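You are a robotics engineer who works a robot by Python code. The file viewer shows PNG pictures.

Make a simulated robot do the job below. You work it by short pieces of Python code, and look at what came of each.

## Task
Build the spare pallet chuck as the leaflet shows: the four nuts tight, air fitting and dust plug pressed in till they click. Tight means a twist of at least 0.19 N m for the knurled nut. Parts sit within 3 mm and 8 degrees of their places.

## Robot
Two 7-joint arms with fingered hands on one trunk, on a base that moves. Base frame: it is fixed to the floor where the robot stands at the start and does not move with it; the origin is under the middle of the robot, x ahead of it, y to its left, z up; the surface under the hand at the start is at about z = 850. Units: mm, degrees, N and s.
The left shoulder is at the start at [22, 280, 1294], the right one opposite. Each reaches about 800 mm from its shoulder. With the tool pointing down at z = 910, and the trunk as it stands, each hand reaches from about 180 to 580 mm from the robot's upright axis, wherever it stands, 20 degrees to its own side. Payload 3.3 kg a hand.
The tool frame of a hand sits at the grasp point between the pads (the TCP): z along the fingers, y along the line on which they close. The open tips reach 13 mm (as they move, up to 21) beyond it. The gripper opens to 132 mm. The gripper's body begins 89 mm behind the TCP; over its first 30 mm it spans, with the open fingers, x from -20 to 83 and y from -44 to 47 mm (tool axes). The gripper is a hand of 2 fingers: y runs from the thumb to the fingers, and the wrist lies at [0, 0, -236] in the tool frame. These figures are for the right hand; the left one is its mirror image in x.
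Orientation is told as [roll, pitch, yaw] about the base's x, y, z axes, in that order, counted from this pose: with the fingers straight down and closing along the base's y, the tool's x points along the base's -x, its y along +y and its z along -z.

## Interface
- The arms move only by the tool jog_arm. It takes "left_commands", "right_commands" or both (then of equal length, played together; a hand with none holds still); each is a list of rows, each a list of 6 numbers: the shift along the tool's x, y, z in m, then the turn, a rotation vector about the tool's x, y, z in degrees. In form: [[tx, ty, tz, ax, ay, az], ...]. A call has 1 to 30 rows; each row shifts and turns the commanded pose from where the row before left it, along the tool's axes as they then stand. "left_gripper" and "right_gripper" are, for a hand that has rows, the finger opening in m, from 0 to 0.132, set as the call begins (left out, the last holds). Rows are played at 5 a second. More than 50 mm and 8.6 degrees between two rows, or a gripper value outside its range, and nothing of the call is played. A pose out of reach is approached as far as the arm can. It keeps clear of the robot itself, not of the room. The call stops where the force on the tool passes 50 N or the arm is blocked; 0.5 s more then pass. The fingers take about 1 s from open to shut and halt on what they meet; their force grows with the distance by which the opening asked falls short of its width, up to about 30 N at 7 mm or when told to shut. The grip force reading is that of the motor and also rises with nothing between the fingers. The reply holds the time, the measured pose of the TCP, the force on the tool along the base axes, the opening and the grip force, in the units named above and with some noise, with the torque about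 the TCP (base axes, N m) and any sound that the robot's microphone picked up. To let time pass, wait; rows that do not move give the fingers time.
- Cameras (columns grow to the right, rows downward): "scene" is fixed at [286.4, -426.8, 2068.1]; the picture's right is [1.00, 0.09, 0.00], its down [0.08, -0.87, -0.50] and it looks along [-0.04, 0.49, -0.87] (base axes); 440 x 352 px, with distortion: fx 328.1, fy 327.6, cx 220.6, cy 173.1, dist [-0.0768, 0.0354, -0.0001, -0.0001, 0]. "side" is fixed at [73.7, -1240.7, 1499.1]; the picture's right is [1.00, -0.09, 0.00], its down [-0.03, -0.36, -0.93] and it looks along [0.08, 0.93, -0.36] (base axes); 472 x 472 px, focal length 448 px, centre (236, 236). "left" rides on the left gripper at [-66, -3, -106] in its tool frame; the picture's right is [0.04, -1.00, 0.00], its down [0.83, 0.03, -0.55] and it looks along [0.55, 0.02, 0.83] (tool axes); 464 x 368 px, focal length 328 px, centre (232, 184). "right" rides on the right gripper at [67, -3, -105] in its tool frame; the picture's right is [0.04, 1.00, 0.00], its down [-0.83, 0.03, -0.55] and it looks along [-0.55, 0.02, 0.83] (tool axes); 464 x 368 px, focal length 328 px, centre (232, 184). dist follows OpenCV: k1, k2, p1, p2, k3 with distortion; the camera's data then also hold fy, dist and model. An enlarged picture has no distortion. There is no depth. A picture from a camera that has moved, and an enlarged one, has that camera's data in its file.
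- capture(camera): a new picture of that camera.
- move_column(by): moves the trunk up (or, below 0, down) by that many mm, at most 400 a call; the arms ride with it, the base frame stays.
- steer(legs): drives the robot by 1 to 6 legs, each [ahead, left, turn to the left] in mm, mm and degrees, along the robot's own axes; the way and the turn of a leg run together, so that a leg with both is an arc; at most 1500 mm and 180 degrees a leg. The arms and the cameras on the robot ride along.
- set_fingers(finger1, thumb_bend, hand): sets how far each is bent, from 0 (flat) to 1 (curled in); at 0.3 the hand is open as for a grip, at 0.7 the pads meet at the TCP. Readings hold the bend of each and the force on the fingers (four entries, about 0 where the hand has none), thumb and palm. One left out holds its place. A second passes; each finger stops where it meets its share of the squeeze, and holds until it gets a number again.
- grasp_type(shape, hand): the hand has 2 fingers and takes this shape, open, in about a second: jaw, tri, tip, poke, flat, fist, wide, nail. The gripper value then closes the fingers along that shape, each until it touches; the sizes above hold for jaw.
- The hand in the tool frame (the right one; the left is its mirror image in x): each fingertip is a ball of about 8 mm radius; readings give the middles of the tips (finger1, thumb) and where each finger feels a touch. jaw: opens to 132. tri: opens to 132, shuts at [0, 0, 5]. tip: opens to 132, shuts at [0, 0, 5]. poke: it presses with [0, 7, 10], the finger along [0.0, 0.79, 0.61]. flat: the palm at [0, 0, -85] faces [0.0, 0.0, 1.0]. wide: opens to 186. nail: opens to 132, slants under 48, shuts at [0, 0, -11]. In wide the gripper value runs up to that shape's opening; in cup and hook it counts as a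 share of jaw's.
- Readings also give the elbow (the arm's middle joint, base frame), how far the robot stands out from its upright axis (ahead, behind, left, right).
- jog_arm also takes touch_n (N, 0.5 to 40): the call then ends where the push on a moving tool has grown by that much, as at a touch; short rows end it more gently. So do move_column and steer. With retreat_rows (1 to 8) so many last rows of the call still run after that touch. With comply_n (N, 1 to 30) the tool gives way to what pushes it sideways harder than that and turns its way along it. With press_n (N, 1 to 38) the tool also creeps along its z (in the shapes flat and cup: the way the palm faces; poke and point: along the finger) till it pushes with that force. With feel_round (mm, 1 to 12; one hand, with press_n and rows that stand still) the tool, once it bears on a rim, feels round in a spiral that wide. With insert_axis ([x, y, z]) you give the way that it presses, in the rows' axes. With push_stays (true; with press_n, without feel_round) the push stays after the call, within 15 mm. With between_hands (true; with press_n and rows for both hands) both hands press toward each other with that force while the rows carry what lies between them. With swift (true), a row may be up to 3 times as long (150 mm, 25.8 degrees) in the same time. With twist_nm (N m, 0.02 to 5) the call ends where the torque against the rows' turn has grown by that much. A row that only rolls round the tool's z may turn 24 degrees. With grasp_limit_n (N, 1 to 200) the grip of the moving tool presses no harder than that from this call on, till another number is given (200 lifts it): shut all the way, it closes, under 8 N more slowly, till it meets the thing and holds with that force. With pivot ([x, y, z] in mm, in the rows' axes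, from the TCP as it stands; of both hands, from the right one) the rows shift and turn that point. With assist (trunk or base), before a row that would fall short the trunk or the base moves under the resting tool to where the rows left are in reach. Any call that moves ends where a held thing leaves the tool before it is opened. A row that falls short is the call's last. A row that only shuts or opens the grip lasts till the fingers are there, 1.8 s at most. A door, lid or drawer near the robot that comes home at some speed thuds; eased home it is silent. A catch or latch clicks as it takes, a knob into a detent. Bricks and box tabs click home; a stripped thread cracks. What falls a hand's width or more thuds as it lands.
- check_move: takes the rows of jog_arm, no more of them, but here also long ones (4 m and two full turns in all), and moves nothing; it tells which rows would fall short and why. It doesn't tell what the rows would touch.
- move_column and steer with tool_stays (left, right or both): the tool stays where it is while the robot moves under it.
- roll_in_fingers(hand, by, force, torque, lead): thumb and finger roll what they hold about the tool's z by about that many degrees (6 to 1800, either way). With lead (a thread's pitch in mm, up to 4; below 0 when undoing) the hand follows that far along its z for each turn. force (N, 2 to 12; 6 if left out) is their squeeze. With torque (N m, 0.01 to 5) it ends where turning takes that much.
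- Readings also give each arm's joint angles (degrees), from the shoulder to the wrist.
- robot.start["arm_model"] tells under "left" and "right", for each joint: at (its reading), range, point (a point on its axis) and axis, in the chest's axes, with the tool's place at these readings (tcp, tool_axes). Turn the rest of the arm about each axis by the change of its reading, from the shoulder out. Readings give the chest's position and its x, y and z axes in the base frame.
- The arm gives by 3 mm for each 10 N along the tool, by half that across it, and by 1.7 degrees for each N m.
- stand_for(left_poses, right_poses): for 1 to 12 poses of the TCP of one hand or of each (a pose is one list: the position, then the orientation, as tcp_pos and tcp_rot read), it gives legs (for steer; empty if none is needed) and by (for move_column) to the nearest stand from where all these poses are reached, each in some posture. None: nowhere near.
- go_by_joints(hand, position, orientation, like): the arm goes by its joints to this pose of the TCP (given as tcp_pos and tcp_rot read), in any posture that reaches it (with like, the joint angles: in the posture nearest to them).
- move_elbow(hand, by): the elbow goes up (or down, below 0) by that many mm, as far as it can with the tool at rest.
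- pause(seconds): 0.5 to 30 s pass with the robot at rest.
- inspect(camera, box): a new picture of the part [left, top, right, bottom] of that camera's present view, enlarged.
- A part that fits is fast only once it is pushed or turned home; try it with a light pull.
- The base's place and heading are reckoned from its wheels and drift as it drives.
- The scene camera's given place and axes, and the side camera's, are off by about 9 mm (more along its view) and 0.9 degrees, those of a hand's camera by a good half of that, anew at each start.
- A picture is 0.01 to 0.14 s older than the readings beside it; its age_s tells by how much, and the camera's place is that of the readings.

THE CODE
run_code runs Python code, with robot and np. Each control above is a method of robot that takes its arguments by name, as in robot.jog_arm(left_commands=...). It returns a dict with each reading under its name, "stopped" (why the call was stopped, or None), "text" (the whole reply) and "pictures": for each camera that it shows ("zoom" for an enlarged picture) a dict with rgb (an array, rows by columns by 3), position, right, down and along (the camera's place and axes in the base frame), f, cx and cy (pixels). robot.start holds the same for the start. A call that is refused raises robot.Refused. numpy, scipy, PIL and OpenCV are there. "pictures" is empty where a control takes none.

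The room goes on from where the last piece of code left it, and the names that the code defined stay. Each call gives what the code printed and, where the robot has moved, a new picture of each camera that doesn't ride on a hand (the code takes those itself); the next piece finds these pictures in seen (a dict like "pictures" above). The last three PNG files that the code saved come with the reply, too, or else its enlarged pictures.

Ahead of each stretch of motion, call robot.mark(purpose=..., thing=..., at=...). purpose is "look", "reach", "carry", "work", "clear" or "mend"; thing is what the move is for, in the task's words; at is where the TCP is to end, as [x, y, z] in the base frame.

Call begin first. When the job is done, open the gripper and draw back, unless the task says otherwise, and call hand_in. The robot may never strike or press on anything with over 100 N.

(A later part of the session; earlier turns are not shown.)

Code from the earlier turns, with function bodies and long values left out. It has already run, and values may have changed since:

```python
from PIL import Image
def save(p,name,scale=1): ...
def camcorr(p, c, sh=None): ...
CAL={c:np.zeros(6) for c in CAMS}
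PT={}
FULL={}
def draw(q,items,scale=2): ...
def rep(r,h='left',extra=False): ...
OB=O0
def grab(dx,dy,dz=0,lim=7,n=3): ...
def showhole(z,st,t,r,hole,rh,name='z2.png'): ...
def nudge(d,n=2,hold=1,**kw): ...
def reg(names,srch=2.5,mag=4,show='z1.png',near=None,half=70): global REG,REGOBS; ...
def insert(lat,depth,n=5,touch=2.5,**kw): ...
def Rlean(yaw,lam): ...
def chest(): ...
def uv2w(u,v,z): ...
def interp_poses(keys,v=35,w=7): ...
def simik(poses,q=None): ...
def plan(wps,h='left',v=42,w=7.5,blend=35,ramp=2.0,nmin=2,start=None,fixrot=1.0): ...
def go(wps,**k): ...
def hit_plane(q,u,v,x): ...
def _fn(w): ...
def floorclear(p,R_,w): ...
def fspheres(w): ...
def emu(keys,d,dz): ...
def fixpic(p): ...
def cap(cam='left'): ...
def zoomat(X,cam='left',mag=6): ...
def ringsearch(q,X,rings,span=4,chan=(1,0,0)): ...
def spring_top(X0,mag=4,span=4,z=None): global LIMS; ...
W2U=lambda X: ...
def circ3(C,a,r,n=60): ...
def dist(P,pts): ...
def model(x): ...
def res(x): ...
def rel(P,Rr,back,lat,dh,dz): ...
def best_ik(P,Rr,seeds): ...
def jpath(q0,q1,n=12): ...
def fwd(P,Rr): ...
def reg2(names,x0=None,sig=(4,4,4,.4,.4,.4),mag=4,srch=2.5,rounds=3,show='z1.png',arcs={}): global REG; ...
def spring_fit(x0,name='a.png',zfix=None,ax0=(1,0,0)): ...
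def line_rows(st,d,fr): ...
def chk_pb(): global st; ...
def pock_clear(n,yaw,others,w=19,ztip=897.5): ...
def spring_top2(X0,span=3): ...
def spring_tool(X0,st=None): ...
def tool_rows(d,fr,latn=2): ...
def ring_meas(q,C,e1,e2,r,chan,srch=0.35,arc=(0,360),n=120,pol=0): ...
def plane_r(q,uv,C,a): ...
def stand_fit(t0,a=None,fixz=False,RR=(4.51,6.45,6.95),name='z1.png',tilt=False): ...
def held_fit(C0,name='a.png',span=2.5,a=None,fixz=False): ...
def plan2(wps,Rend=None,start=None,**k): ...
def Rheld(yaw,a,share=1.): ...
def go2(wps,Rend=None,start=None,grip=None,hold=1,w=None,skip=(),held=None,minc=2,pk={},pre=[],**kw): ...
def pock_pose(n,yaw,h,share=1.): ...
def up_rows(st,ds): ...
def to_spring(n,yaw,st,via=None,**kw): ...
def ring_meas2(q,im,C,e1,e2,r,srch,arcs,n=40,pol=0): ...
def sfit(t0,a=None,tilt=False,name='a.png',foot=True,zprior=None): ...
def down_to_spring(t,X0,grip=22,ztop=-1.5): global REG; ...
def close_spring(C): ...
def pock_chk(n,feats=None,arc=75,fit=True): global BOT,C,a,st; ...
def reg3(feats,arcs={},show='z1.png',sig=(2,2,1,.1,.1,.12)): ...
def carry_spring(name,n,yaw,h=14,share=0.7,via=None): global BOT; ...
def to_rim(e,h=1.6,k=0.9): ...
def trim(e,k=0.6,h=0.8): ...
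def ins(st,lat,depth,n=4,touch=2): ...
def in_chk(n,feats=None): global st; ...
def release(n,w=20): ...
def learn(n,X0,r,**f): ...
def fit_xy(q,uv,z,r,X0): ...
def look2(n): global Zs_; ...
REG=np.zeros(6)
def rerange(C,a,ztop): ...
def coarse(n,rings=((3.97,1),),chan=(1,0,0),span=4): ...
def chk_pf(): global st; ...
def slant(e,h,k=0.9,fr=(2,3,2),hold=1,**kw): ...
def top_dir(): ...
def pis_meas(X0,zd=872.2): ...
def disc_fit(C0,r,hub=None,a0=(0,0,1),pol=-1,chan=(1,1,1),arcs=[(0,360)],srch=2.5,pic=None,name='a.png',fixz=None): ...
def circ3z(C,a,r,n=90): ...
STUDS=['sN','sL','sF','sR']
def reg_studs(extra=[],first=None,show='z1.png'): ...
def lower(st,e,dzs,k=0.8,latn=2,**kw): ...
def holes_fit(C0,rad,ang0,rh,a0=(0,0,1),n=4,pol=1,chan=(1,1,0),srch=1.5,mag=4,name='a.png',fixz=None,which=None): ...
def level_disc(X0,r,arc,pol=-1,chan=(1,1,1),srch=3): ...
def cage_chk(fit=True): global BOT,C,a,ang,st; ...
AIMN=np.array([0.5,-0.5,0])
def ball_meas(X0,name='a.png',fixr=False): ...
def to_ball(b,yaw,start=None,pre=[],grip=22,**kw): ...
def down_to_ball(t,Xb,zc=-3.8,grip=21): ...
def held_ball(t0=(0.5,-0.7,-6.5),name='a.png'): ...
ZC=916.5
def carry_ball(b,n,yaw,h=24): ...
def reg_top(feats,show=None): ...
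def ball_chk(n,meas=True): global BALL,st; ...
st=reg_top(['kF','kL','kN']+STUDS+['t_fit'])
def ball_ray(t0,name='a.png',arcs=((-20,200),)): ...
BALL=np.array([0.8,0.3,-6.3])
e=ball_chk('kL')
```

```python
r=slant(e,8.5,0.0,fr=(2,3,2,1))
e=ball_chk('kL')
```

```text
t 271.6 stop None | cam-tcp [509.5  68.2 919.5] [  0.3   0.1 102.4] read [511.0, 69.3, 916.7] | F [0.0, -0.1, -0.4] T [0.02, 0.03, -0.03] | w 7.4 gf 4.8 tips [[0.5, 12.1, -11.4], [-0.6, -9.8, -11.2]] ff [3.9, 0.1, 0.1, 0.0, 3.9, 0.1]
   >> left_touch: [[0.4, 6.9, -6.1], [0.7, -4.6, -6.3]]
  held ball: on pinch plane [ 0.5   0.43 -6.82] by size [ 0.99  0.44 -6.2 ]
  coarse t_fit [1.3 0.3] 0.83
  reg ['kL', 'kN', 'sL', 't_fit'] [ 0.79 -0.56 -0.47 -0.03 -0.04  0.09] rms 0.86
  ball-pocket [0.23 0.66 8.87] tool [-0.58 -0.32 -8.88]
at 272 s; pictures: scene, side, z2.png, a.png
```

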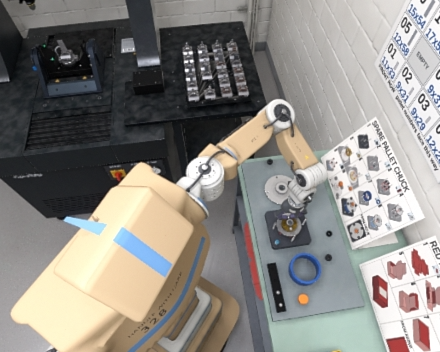

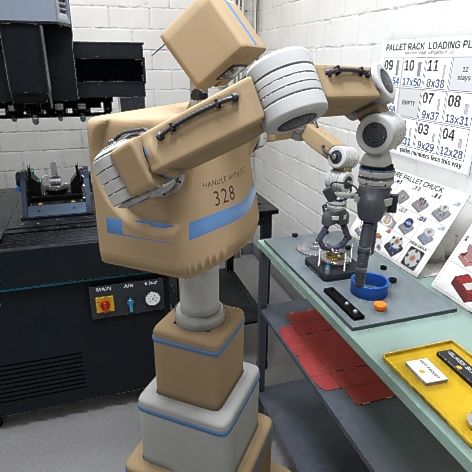

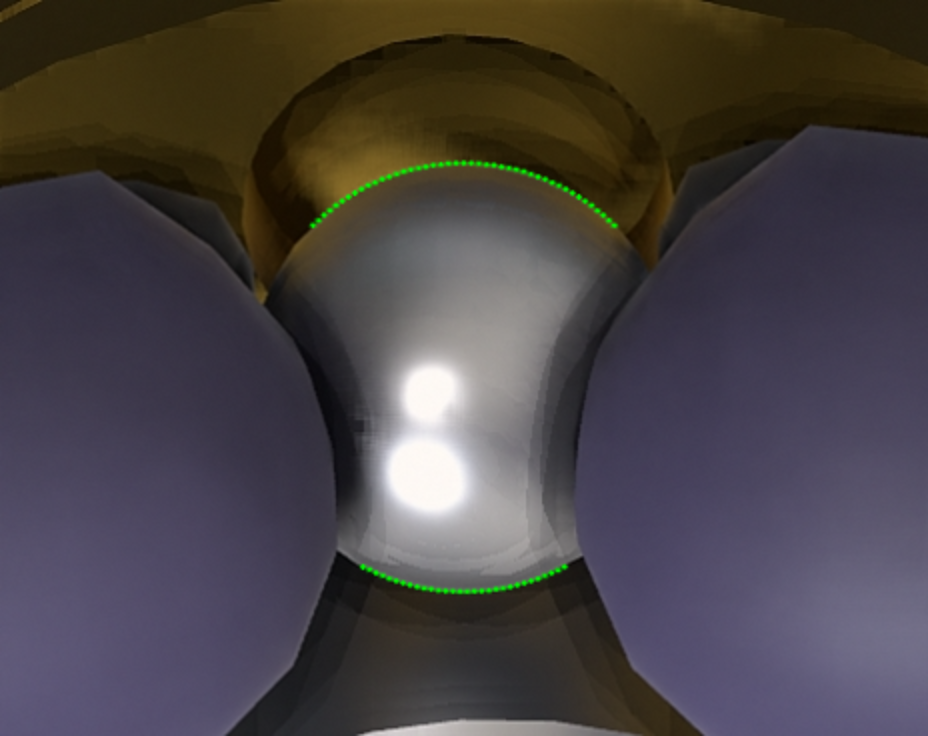

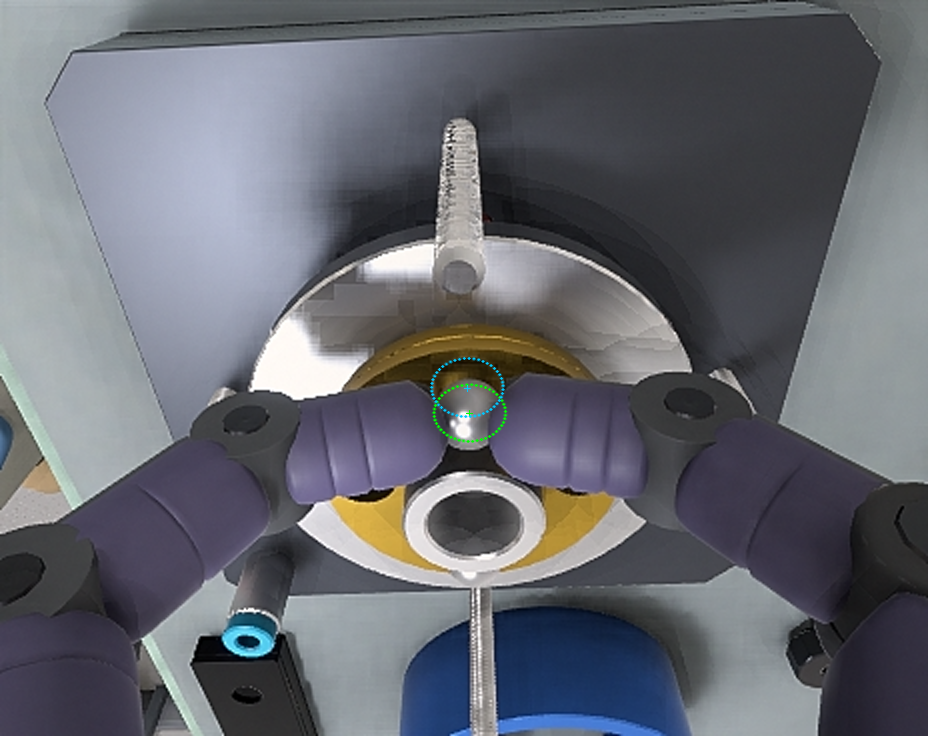

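```python
def ball_in(n,k=0.3):
    global st,e
    d=e[2]-4.1
    r=lower(st,e,[d*0.42,d*0.35,d*0.23,0],k=k,latn=3,touch_n=2)
    vis=[k_ for k_ in ('kF','kL','kN','kR') if 'in_'+k_ not in OB and k_!=n]
    st=reg_top(vis+STUDS+['t_fit']);e=st[0]+st[1]@BALL-np.r_[PT[n][:2],ZC];print('  ball-pocket',e.round(2))
    save(zoomat(st[0]+st[1]@BALL,'left',4),'z2.png',2)
    return np.hypot(*e[:2])<1.5 and e[2]<5.3 and r['stopped'] is None
def ball_free(n):
    global st
    robot.mark(purpose='clear',thing='ball',at=[float(st[0][0]),float(st[0][1]),935.])
    r=rep(robot.jog_arm(left_commands=[[0.]*6]*3+up_rows(st,[3,7,10]),left_gripper=0.020));OB['in_'+n]=(PT[n][:2],6,922)
    vis=[k_ for k_ in ('kF','kL','kN','kR') if 'in_'+k_ not in OB]
    st=reg_top(vis+STUDS+['t_fit'])
    q=camcorr(FULL['left'],CAL['left'],REG);Image.fromarray(draw(q,[(np.r_[PT[n][:2],ZC+2],6)],2)).save('a.png')
ok=ball_in('kL')
if ok: ball_free('kL')
```

```text
t 272.6 stop None | cam-tcp [510.4  68.4 915.1] [  0.3   0.  102.4] read [511.3, 69.2, 912.4] | F [-0.2, 0.0, -0.3] T [0.04, -0.02, -0.03] | w 7.4 gf 5.0 tips [[0.5, 12.1, -11.4], [-0.6, -9.8, -11.2]] ff [3.9, 0.1, 0.0, 0.0, 3.9, 0.0]
   >> left_touch: [[1.6, 6.6, -6.2], [0.9, -4.7, -6.3]]
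  coarse t_fit [0.4 0.7] 0.8
  reg ['kF', 'kN', 'sL', 't_fit'] [ 0.02 -0.95 -1.18 -0.06  0.01  0.04] rms 0.44
  ball-pocket [0.21 0.4  3.82]
t 275.1 stop None | cam-tcp [510.9  67.6 935. ] [  0.4   0.1 102.4] read [512.3, 69.4, 932.8] | F [-0.2, 0.1, -0.1] T [-0.01, 0.0, -0.02] | w 19.3 gf 0.1 tips [[-0.2, 18.2, -10.6], [0.1, -17.8, -12.4]] ff [0.0, 0.1, 0.0, 0.0, 0.0, 0.1]
  coarse t_fit [0.2 0.1] 0.83
  reg ['sL', 'sR', 't_fit'] [ 0.06 -0.75 -0.81 -0.02  0.02 -0.02] rms 0.34
at 275 s; pictures: scene, side, z2.png, a.png
```

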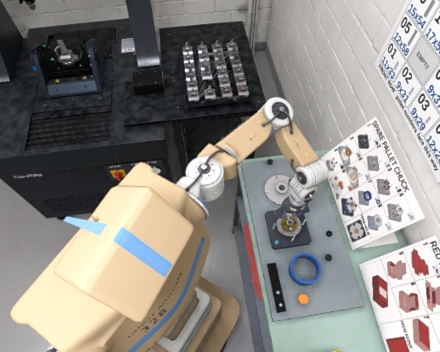

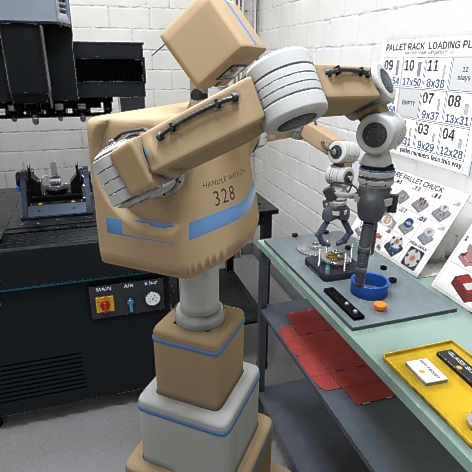

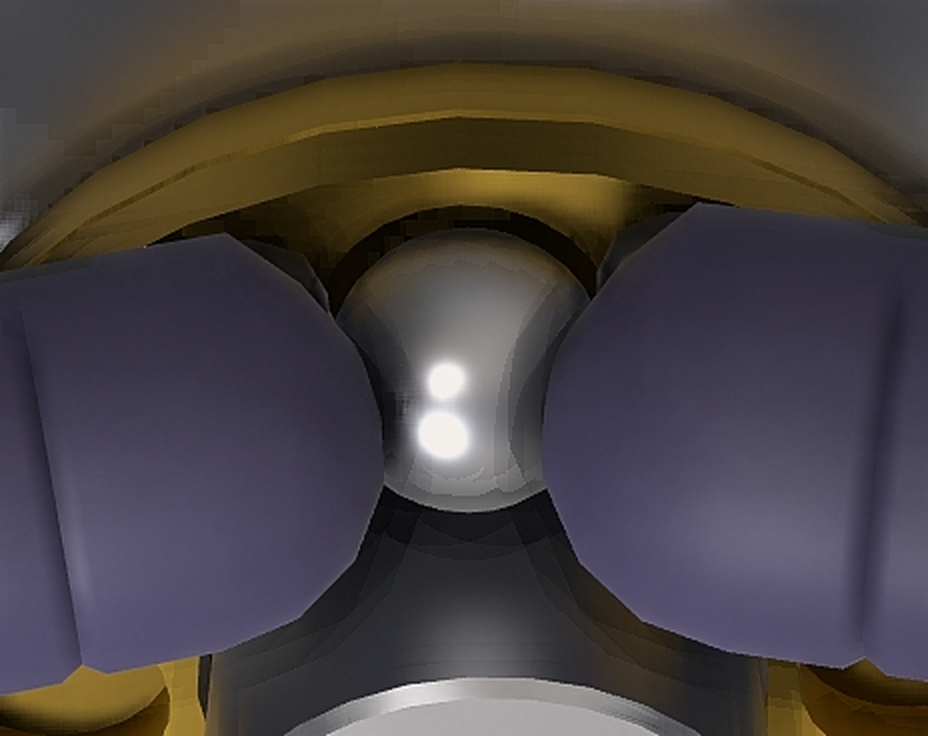

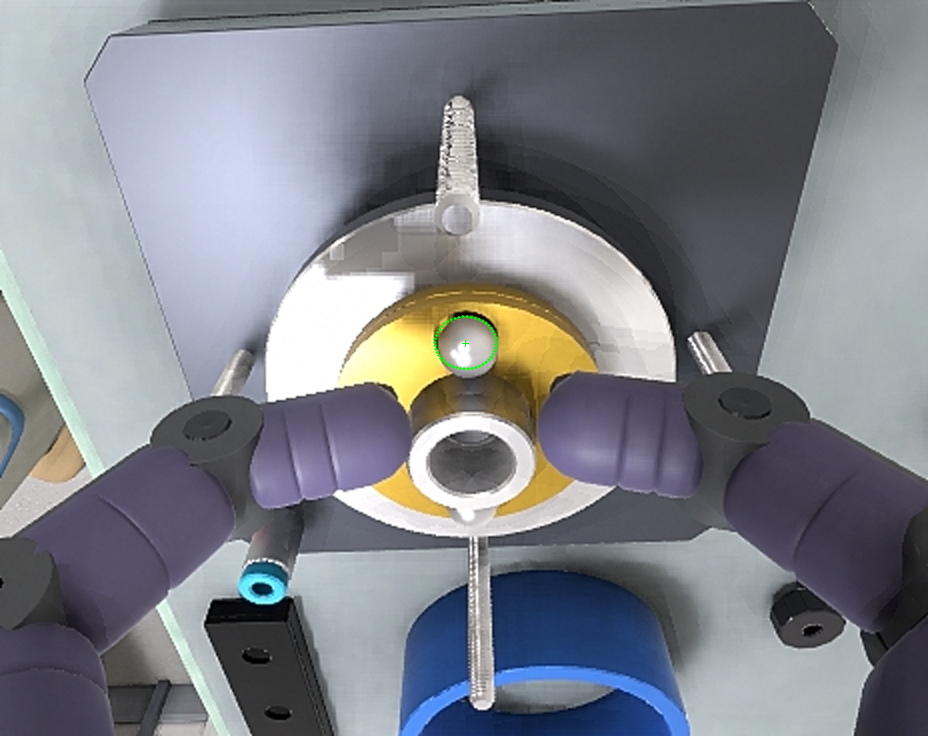

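```python
r=to_ball('b3',147,start=st,pre=up_rows(st,[12]))
tz,ts,Xb=ball_meas(PT['b3'])
f,Xs=ball_ray(ts,'z1.png')
```

```text
t 277.8 stop None | cam-tcp [ 477.6 -201.2  882.9] [  0.    0.1 147. ] read [478.2, -200.2, 881.9] | F [-0.4, -0.5, -0.6] T [0.01, 0.02, -0.02] | w 21.5 gf 0.0 tips [[0.2, 19.4, -10.8], [0.4, -19.0, -12.2]] ff [0.0, 0.1, 0.1, 0.1, 0.0, 0.1]
   rows 13 clear (14.1, 'pis', 0) err [ 1.  -0.3 -3.1] q [83.1, 30.5, -112.8, 103.9, -65.6, -12.5, 66.3]
  ball at its height [-2.29 -1.19  4.43] by size [-2.01 -1.19  4.85] r 5.95 e 0.016
  ball at z=-7 [-9.82 -1.16 -7.  ] by size [-1.92 -1.19  4.97]
at 278 s; pictures: scene, side, a.png, z1.png
```

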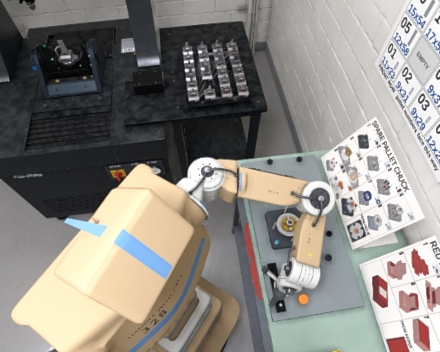

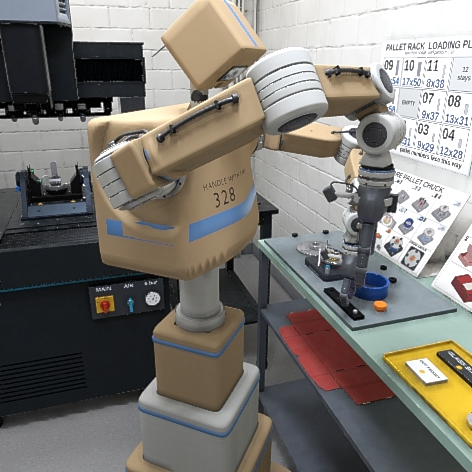

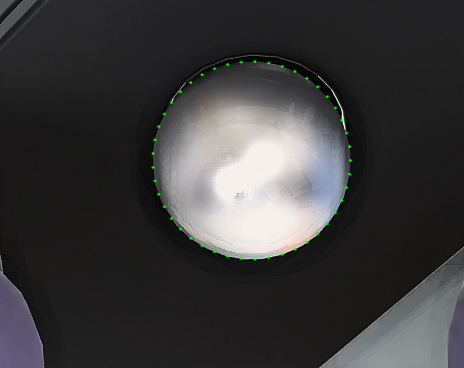

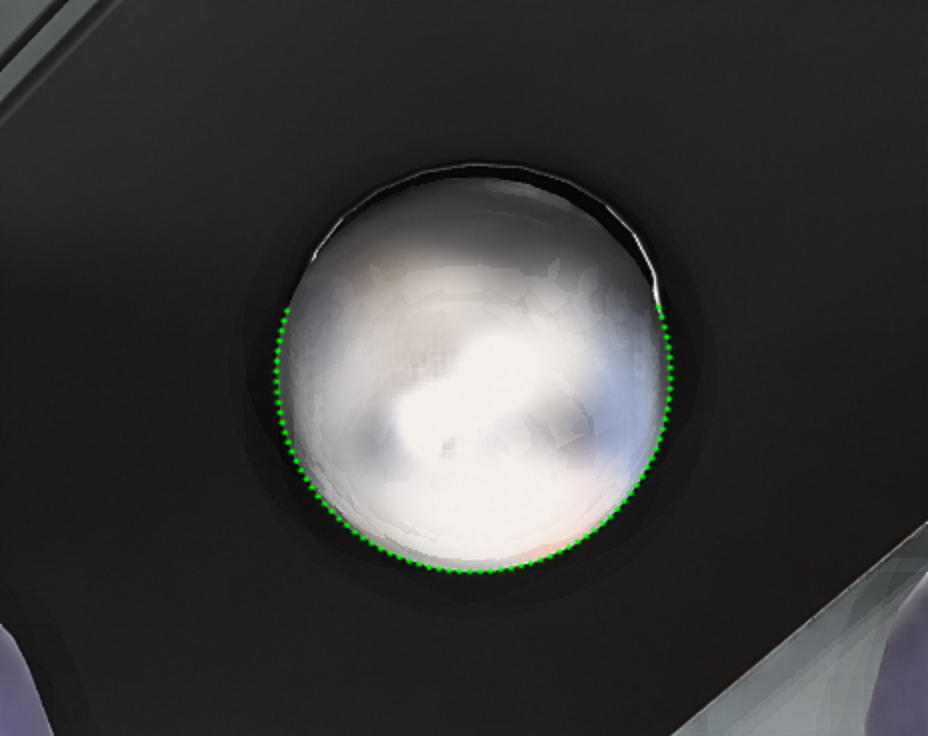

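```python
def down2(t,zc=-5.0,k=0.8):
    r=rep(robot.jog_arm(left_commands=tool_rows([k*(t[0]-AIMN[0]),k*(t[1]-AIMN[1]),t[2]-zc],[2,2,1],3)+[[0.]*6],left_gripper=0.021));assert r['stopped'] is None
    return ball_ray((0.5,-0.6,zc))
f,Xs=down2(0.5*(Xs+ts))
```

```text
t 278.7 stop None | cam-tcp [ 474.1 -197.3  875.5] [ -0.    0.1 146.9] read [473.8, -195.4, 873.1] | F [-0.3, 0.6, -0.2] T [-0.01, -0.01, -0.03] | w 21.5 gf 0.0 tips [[0.2, 19.4, -10.8], [0.4, -19.0, -12.2]] ff [0.1, 0.0, 0.0, 0.0, 0.1, 0.0]
  ball at z=-7 [-0.46  0.58 -7.  ] by size [ 2.04  0.64 -3.75]
at 279 s; pictures: scene, side, a.png
```

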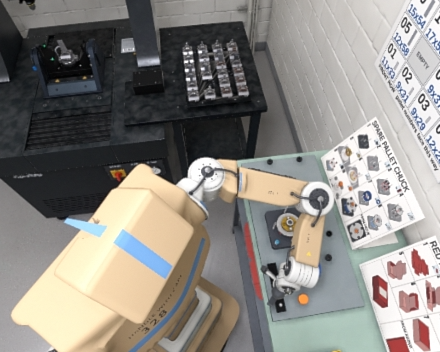

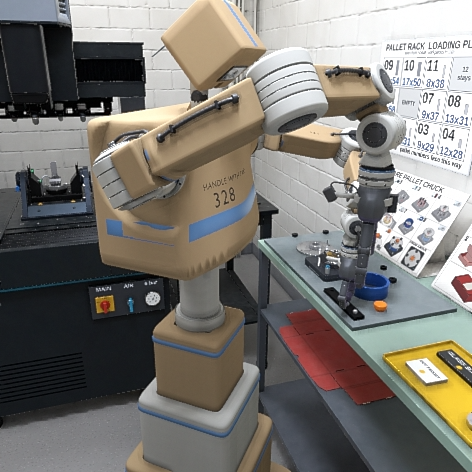

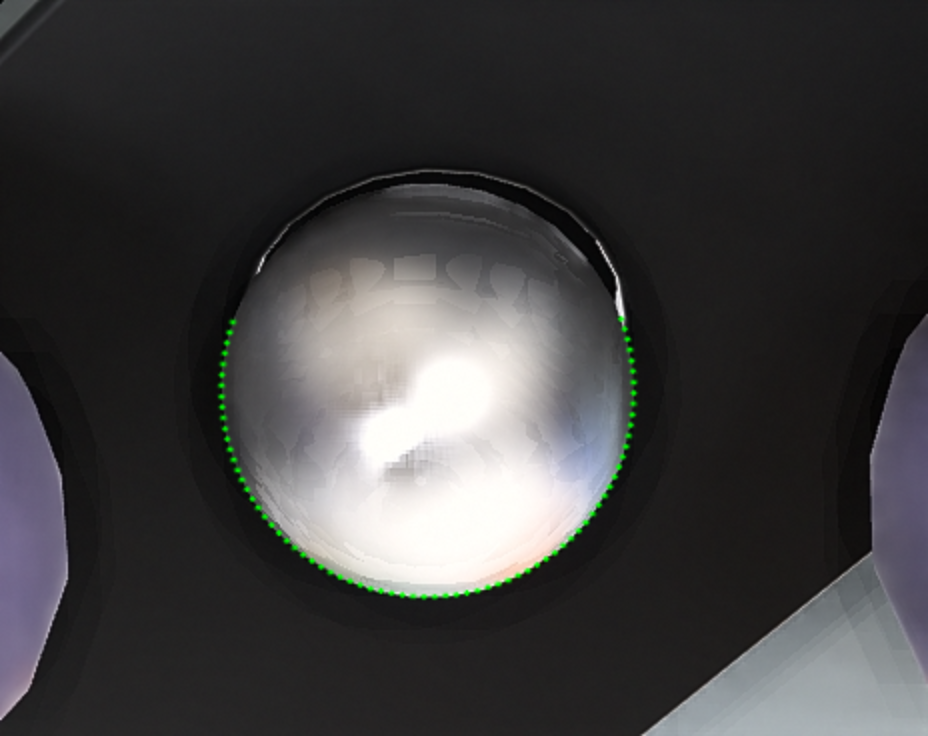

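```python
r=rep(robot.jog_arm(left_commands=tool_rows([0.8,0.5,3.0],[1,1],1)+[[0.]*6]*5,press_n=3))
f,Xs=ball_ray((0.5,0,-7))
```

```text
t 280.3 stop None | cam-tcp [ 474.7 -198.6  871.5] [  0.    0.2 147. ] read [475.6, -197.0, 869.5] | F [-0.1, -0.9, 3.1] T [0.03, 0.02, -0.02] | w 21.3 gf 0.0 tips [[0.2, 19.4, -10.8], [-0.2, -18.6, -10.7]] ff [2.1, 0.0, 0.0, 0.1, 1.8, 0.0]
   >> left_mean force: [-0.21, 0.0, 3.56]
   >> left_touch: [[0.1, 16.2, -2.8], [0.7, -19.0, -2.4]]
  ball at z=-7 [ 1.22 -0.67 -7.  ] by size [ 1.21 -0.67 -7.01]
at 280 s; pictures: scene, side, a.png
```

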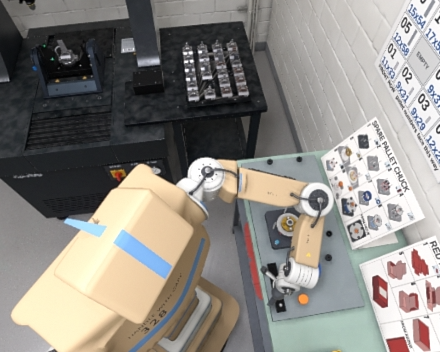

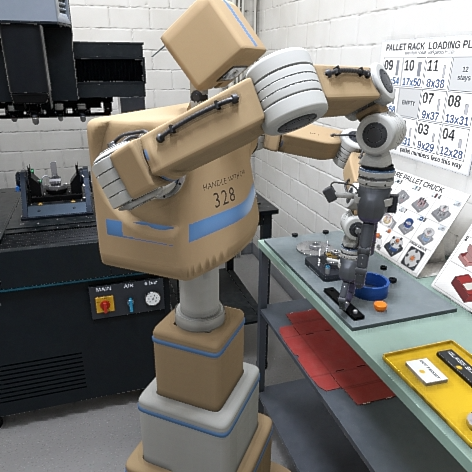

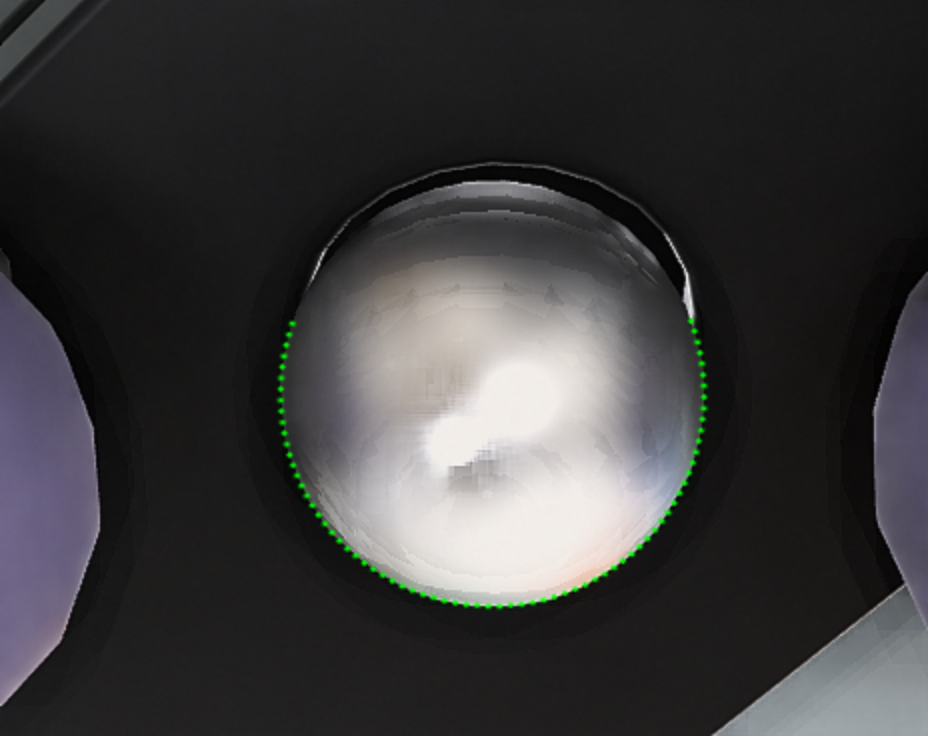

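```python
def ball_grip(n,dx=0.):
    r=rep(robot.jog_arm(left_commands=tool_rows([dx,0,0],[1],1)+[[0.]*6]*2,left_gripper=0,grasp_limit_n=5,press_n=3))
    robot.mark(purpose='carry',thing='ball',at=[float(PT[n][0]),float(PT[n][1]),ZC-3])
    r=rep(robot.jog_arm(left_commands=tool_rows([0,0,-1.0],[1],1)+[[0.]*6]*6))
    Xx,Xs=held_ball(name='z1.png');ff=r['left_finger forces']
    if min(ff[0],ff[4])>2.6 and abs(Xx[2]+7)<1.6:
        r=rep(robot.jog_arm(left_commands=[[0,0,-d/1000,0,0,0] for d in (1,2,2.5,3)]+[[0.]*6]*3))
        Xx,Xs=held_ball()
    return Xx,Xs
Xx,Xs=ball_grip('kN',0.2)
```

```text
t 281.4 stop None | cam-tcp [ 473.6 -199.   872.4] [  0.1   0.1 147. ] read [476.0, -196.7, 869.6] | F [-1.0, 0.1, 0.3] T [0.04, -0.02, -0.03] | w 8.1 gf 4.8 tips [[0.0, 10.6, -12.2], [0.5, -12.7, -12.3]] ff [3.1, 0.0, 0.1, 0.1, 2.3, 0.0]
   >> left_mean force: [-0.03, -0.53, 2.35]
   >> left_touch: [[0.4, 4.3, -8.2], [1.6, -6.7, -7.2]]
t 283.0 stop None | cam-tcp [ 474.7 -198.5  872.6] [  0.1   0.2 147. ] read [476.4, -197.6, 870.6] | F [-0.6, 0.2, -0.3] T [-0.02, -0.01, 0.0] | w 7.1 gf 2.8 tips [[0.2, 11.1, -11.0], [0.5, -12.7, -12.3]] ff [2.1, 0.0, 0.0, 0.1, 1.6, 0.1]
   >> left_mean force: [-0.62, -0.11, 0.57]
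   >> left_touch: [[1.7, 4.7, -7.6], [0.5, -6.3, -8.5]]
  held ball: on pinch plane [ 0.5  -1.35 -7.95] by size [ 1.15 -1.36 -7.13]
at 283 s; pictures: scene, side, z1.png
```

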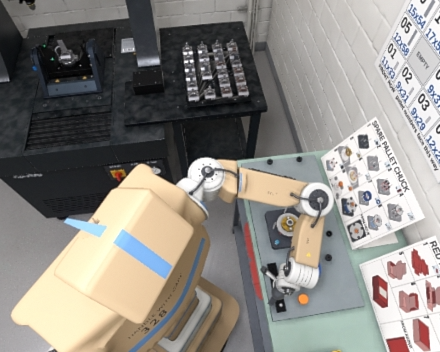

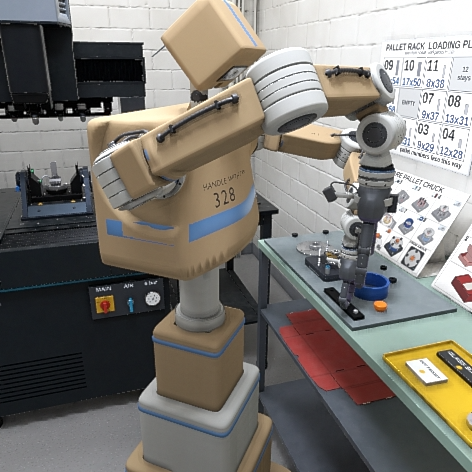

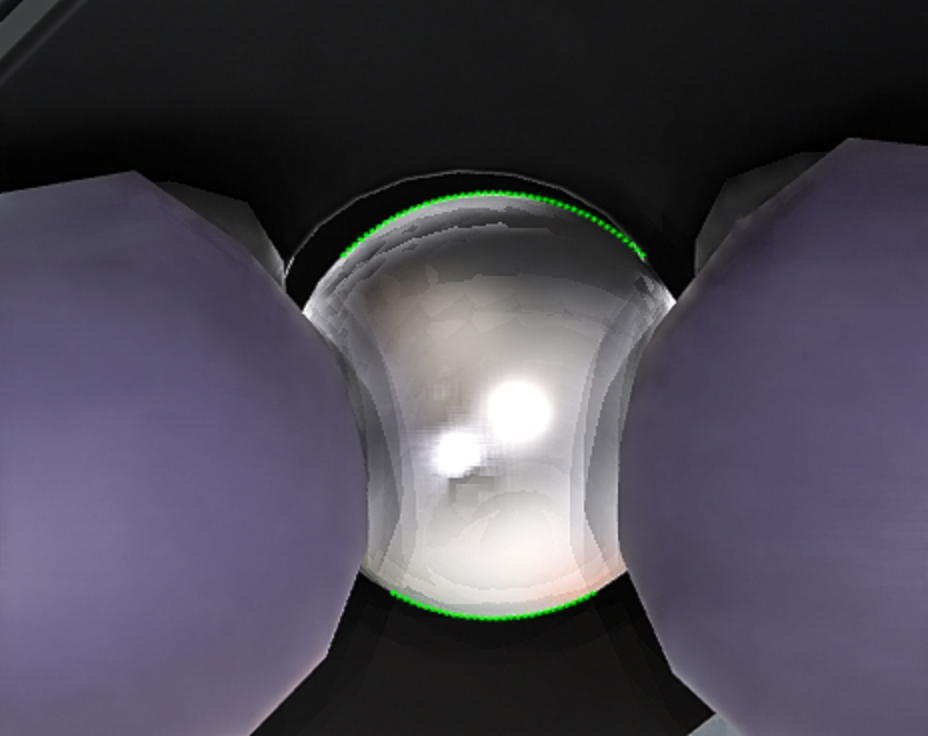

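```python
r=rep(robot.jog_arm(left_commands=[[0,0,-d/1000,0,0,0] for d in (1,1.5,2,2)]+[[0.]*6]*6))
Xx,Xs=held_ball()
```

```text
t 285.1 stop None | cam-tcp [ 474.1 -199.7  879. ] [  0.1   0.1 147. ] read [475.9, -196.9, 876.9] | F [-0.2, 0.5, 0.0] T [-0.04, 0.0, -0.01] | w 6.1 gf 3.8 tips [[0.1, 9.1, -10.7], [0.5, -12.7, -12.3]] ff [2.0, 0.0, 0.0, 0.0, 2.0, 0.0]
   >> left_mean force: [-0.33, -0.08, -0.11]
   >> left_touch: [[2.7, 4.4, -4.7], [2.2, -7.0, -3.7]]
  held ball: on pinch plane [ 0.5  -1.95 -7.6 ] by size [ 1.78 -1.97 -5.96]
at 285 s; pictures: scene, side, a.png
```

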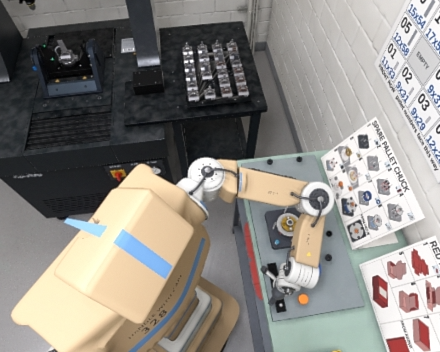

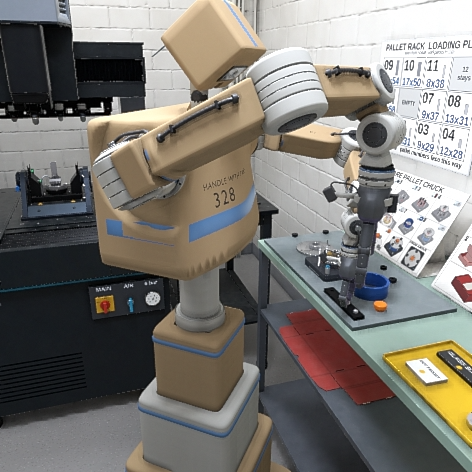

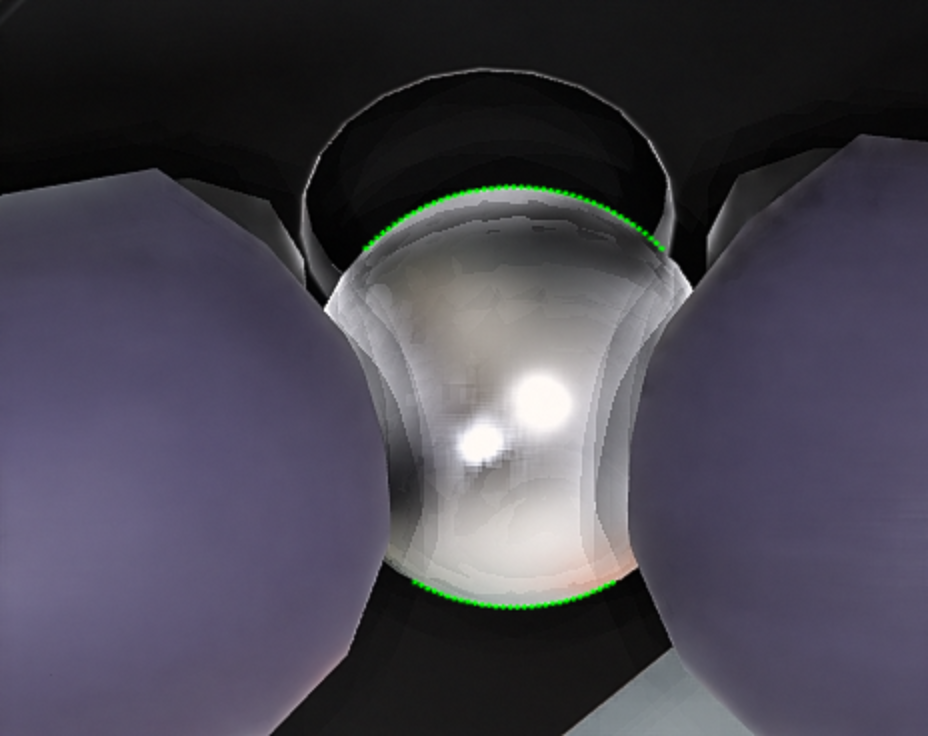

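```python
r=rep(robot.pause(seconds=1.2))
Xx,Xs=held_ball()
```

```text
t 286.3 stop None | cam-tcp [ 474.1 -199.7  879. ] [  0.1   0.1 147. ] read [475.8, -197.0, 876.9] | F [0.8, 0.0, -0.6] T [0.0, 0.02, 0.0] | w 5.7 gf 4.8 tips [[0.1, 9.1, -10.7], [-0.4, -12.8, -11.6]] ff [3.2, 0.0, 0.1, 0.1, 3.2, 0.0]
   >> left_mean force: [0.0, 0.1, -0.04]
   >> left_touch: [[2.4, 3.8, -4.5], [2.3, -7.1, -3.8]]
  held ball: on pinch plane [ 0.5  -2.09 -7.25] by size [ 1.8  -2.11 -5.58]
at 286 s; pictures: scene, side, a.png
```

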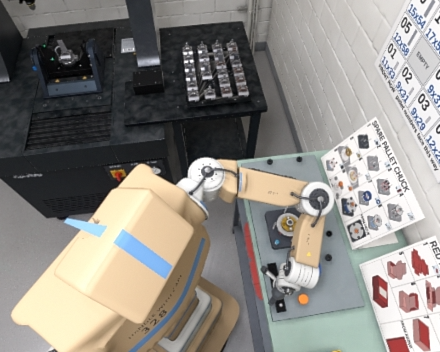

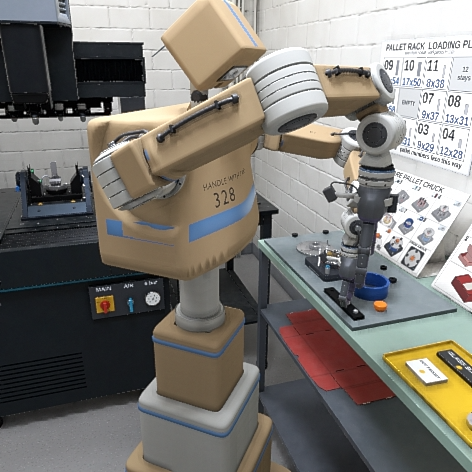

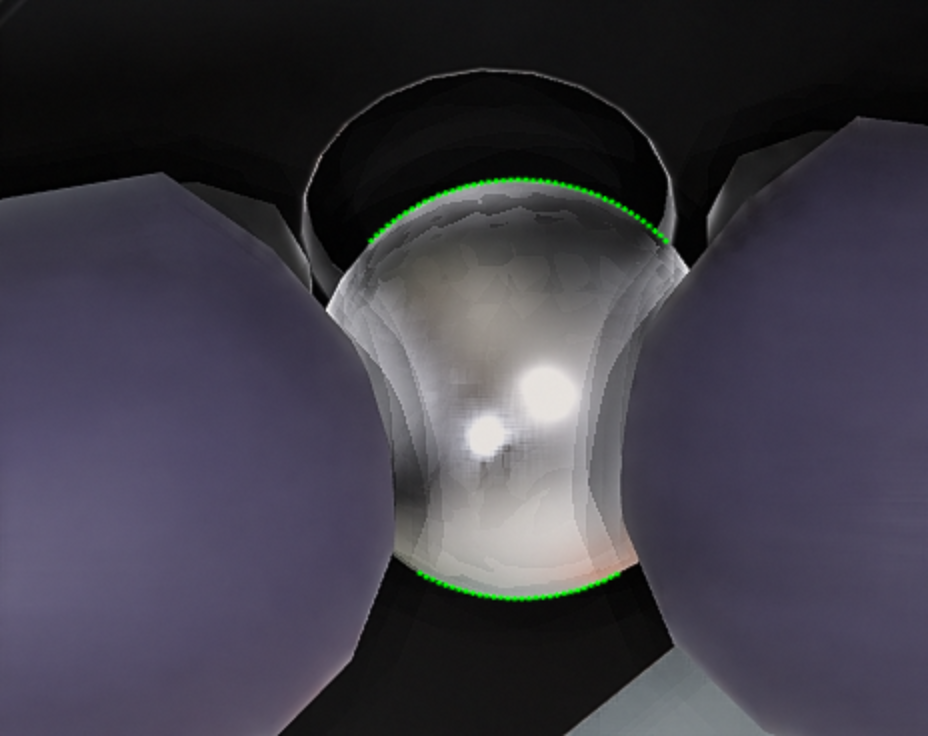

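```python
BALL=np.array([1.8,-2.0,-5.6])
r=carry_ball('b3','kN',192.45)
e=ball_chk('kN')
```

```text
t 289.7 stop None | cam-tcp [493.9  41.  936.4] [  -0.2    0.4 -167.7] read [494.0, 42.6, 933.5] | F [0.4, -0.2, -0.5] T [-0.02, -0.03, -0.01] | w 4.7 gf 4.7 tips [[0.1, 9.1, -10.7], [-0.4, -11.9, -11.2]] ff [4.1, 0.1, 0.0, 0.0, 4.1, 0.1]
   >> left_touch: [[2.1, 5.5, -3.8], [2.0, -7.2, -3.9]]
   rows 16 clear (6.1, 'pis', 14) err [1.3 2.6 1.5] q [95.8, 81.8, -117.3, 121.5, -70.9, -11.0, 77.2]
  held ball: on pinch plane [ 0.5  -1.71 -7.23] by size [ 1.98 -1.72 -5.33]
  coarse t_fit [ 0.7 -0.7] 0.99
  reg ['kN', 'sN', 'sF', 't_fit'] [ 1.11 -1.24 -1.2   0.02 -0.04 -0.08] rms 0.65
  ball-pocket [ 2.47  1.3  24.36] tool [  2.86  -0.82 -24.34]
at 290 s; pictures: scene, side, z2.png, a.png
```

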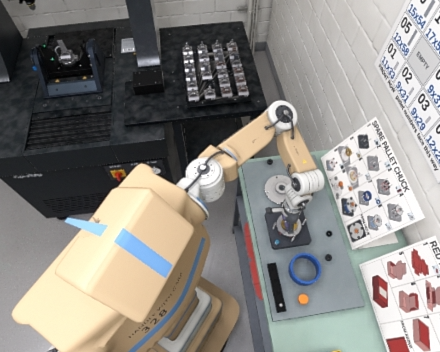

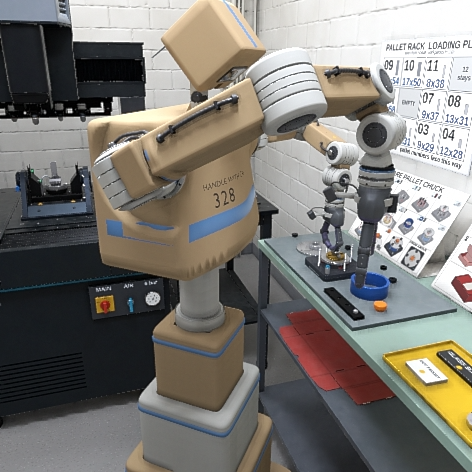

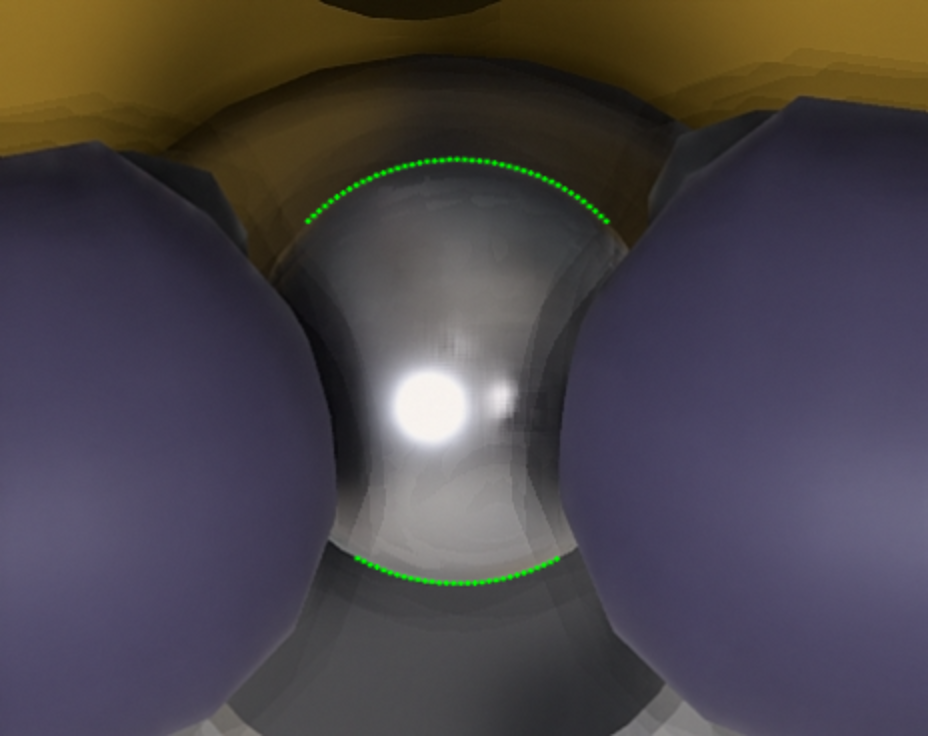

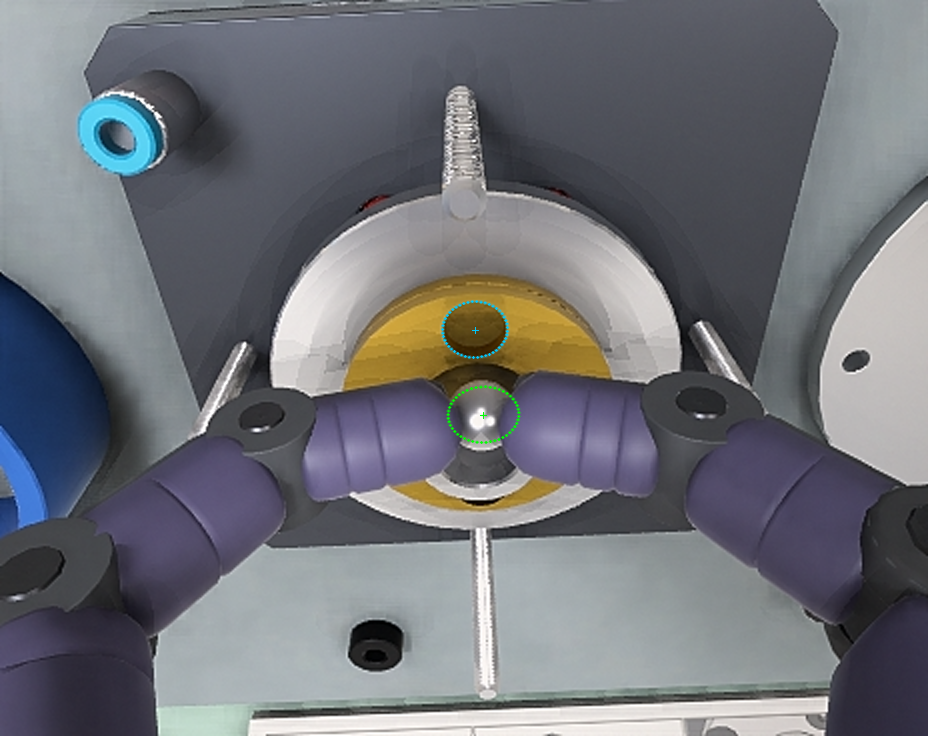

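```python
BALL=np.array([1.9,-1.7,-5.4]);e=st[0]+st[1]@BALL-np.r_[PT['kN'][:2],ZC]
d=e[2]-8.5
r=lower(st,e,[d*0.15,d*0.3,d*0.35,d*0.2,0],k=0.75,latn=2)
e=ball_chk('kN')
```

```text
t 290.9 stop None | cam-tcp [490.8  37.7 920.2] [  -0.1    0.4 -167.9] read [492.5, 39.0, 917.8] | F [-0.2, -0.6, 0.4] T [0.03, -0.01, -0.03] | w 4.7 gf 4.8 tips [[0.1, 9.1, -10.7], [-0.4, -11.9, -11.2]] ff [4.2, 0.1, 0.1, 0.0, 4.1, 0.0]
   >> left_touch: [[1.8, 5.4, -4.0], [2.5, -6.4, -4.1]]
  held ball: on pinch plane [ 0.5  -1.69 -7.22] by size [ 2.03 -1.71 -5.27]
  coarse t_fit [ 1.1 -0.6] 0.98
  reg ['kN', 'sN', 't_fit'] [ 1.1  -1.1  -0.63  0.05 -0.08  0.12] rms 0.59
  ball-pocket [-0.44 -1.83  8.62] tool [-0.75  1.67 -8.63]
at 291 s; pictures: scene, side, z2.png, a.png
```

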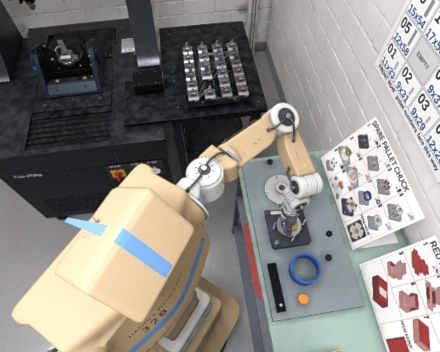

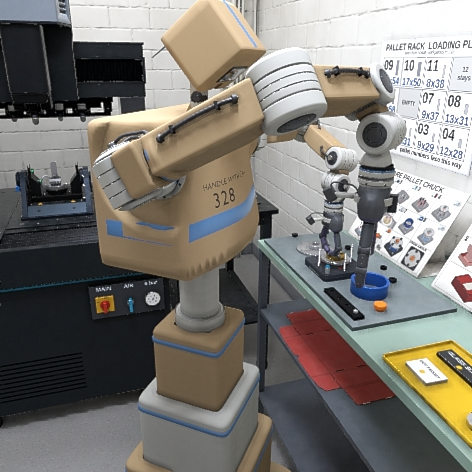

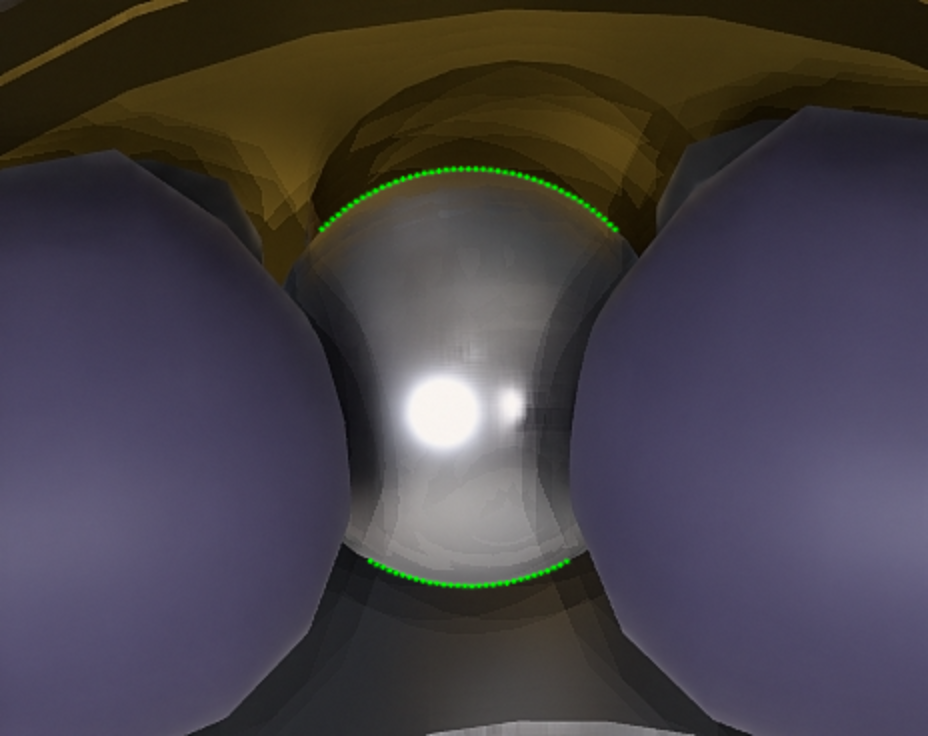

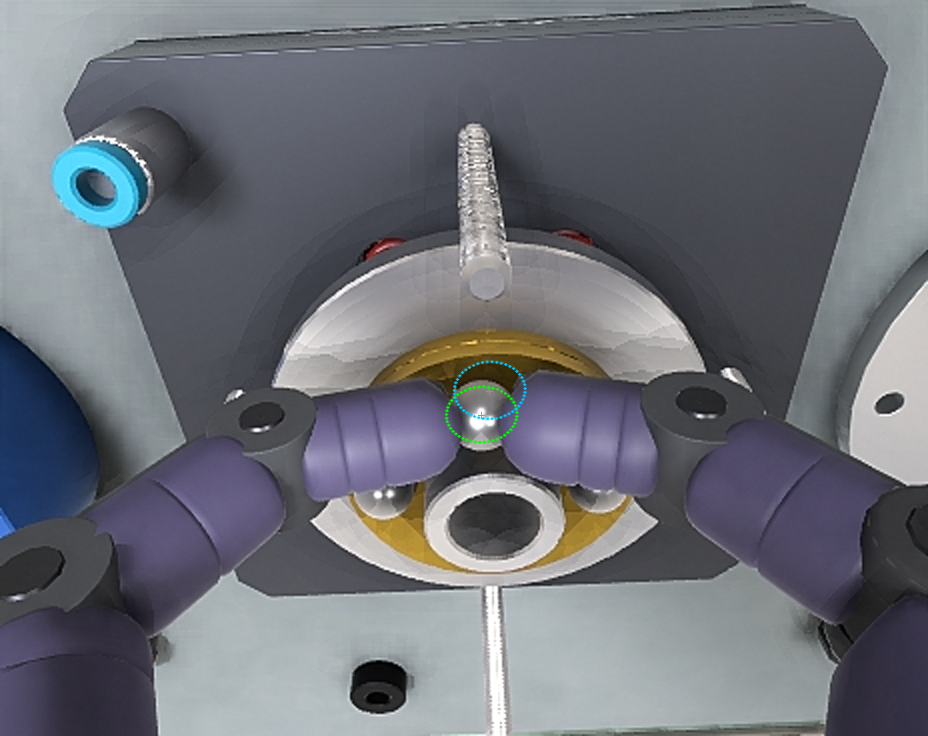

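```python
ok=ball_in('kN',k=0.5)
if ok: ball_free('kN')
```

```text
t 292.0 stop None | cam-tcp [491.2  39.2 917. ] [  -0.2    0.2 -167.7] read [492.0, 42.8, 914.7] | F [-0.2, 0.4, 0.1] T [0.04, 0.03, 0.0] | w 4.7 gf 5.1 tips [[0.1, 9.1, -10.7], [-0.4, -11.9, -11.2]] ff [4.0, 0.0, 0.0, 0.0, 4.1, 0.0]
   >> left_touch: [[2.7, 4.6, -4.6], [1.9, -7.1, -3.2]]
  coarse t_fit [ 0.8 -0.7] 0.98
  reg ['t_fit'] [ 0.72 -0.57  0.21 -0.   -0.    0.  ] rms 0.17
  ball-pocket [-0.57 -0.05  6.16]
at 292 s; pictures: scene, side, z2.png
```

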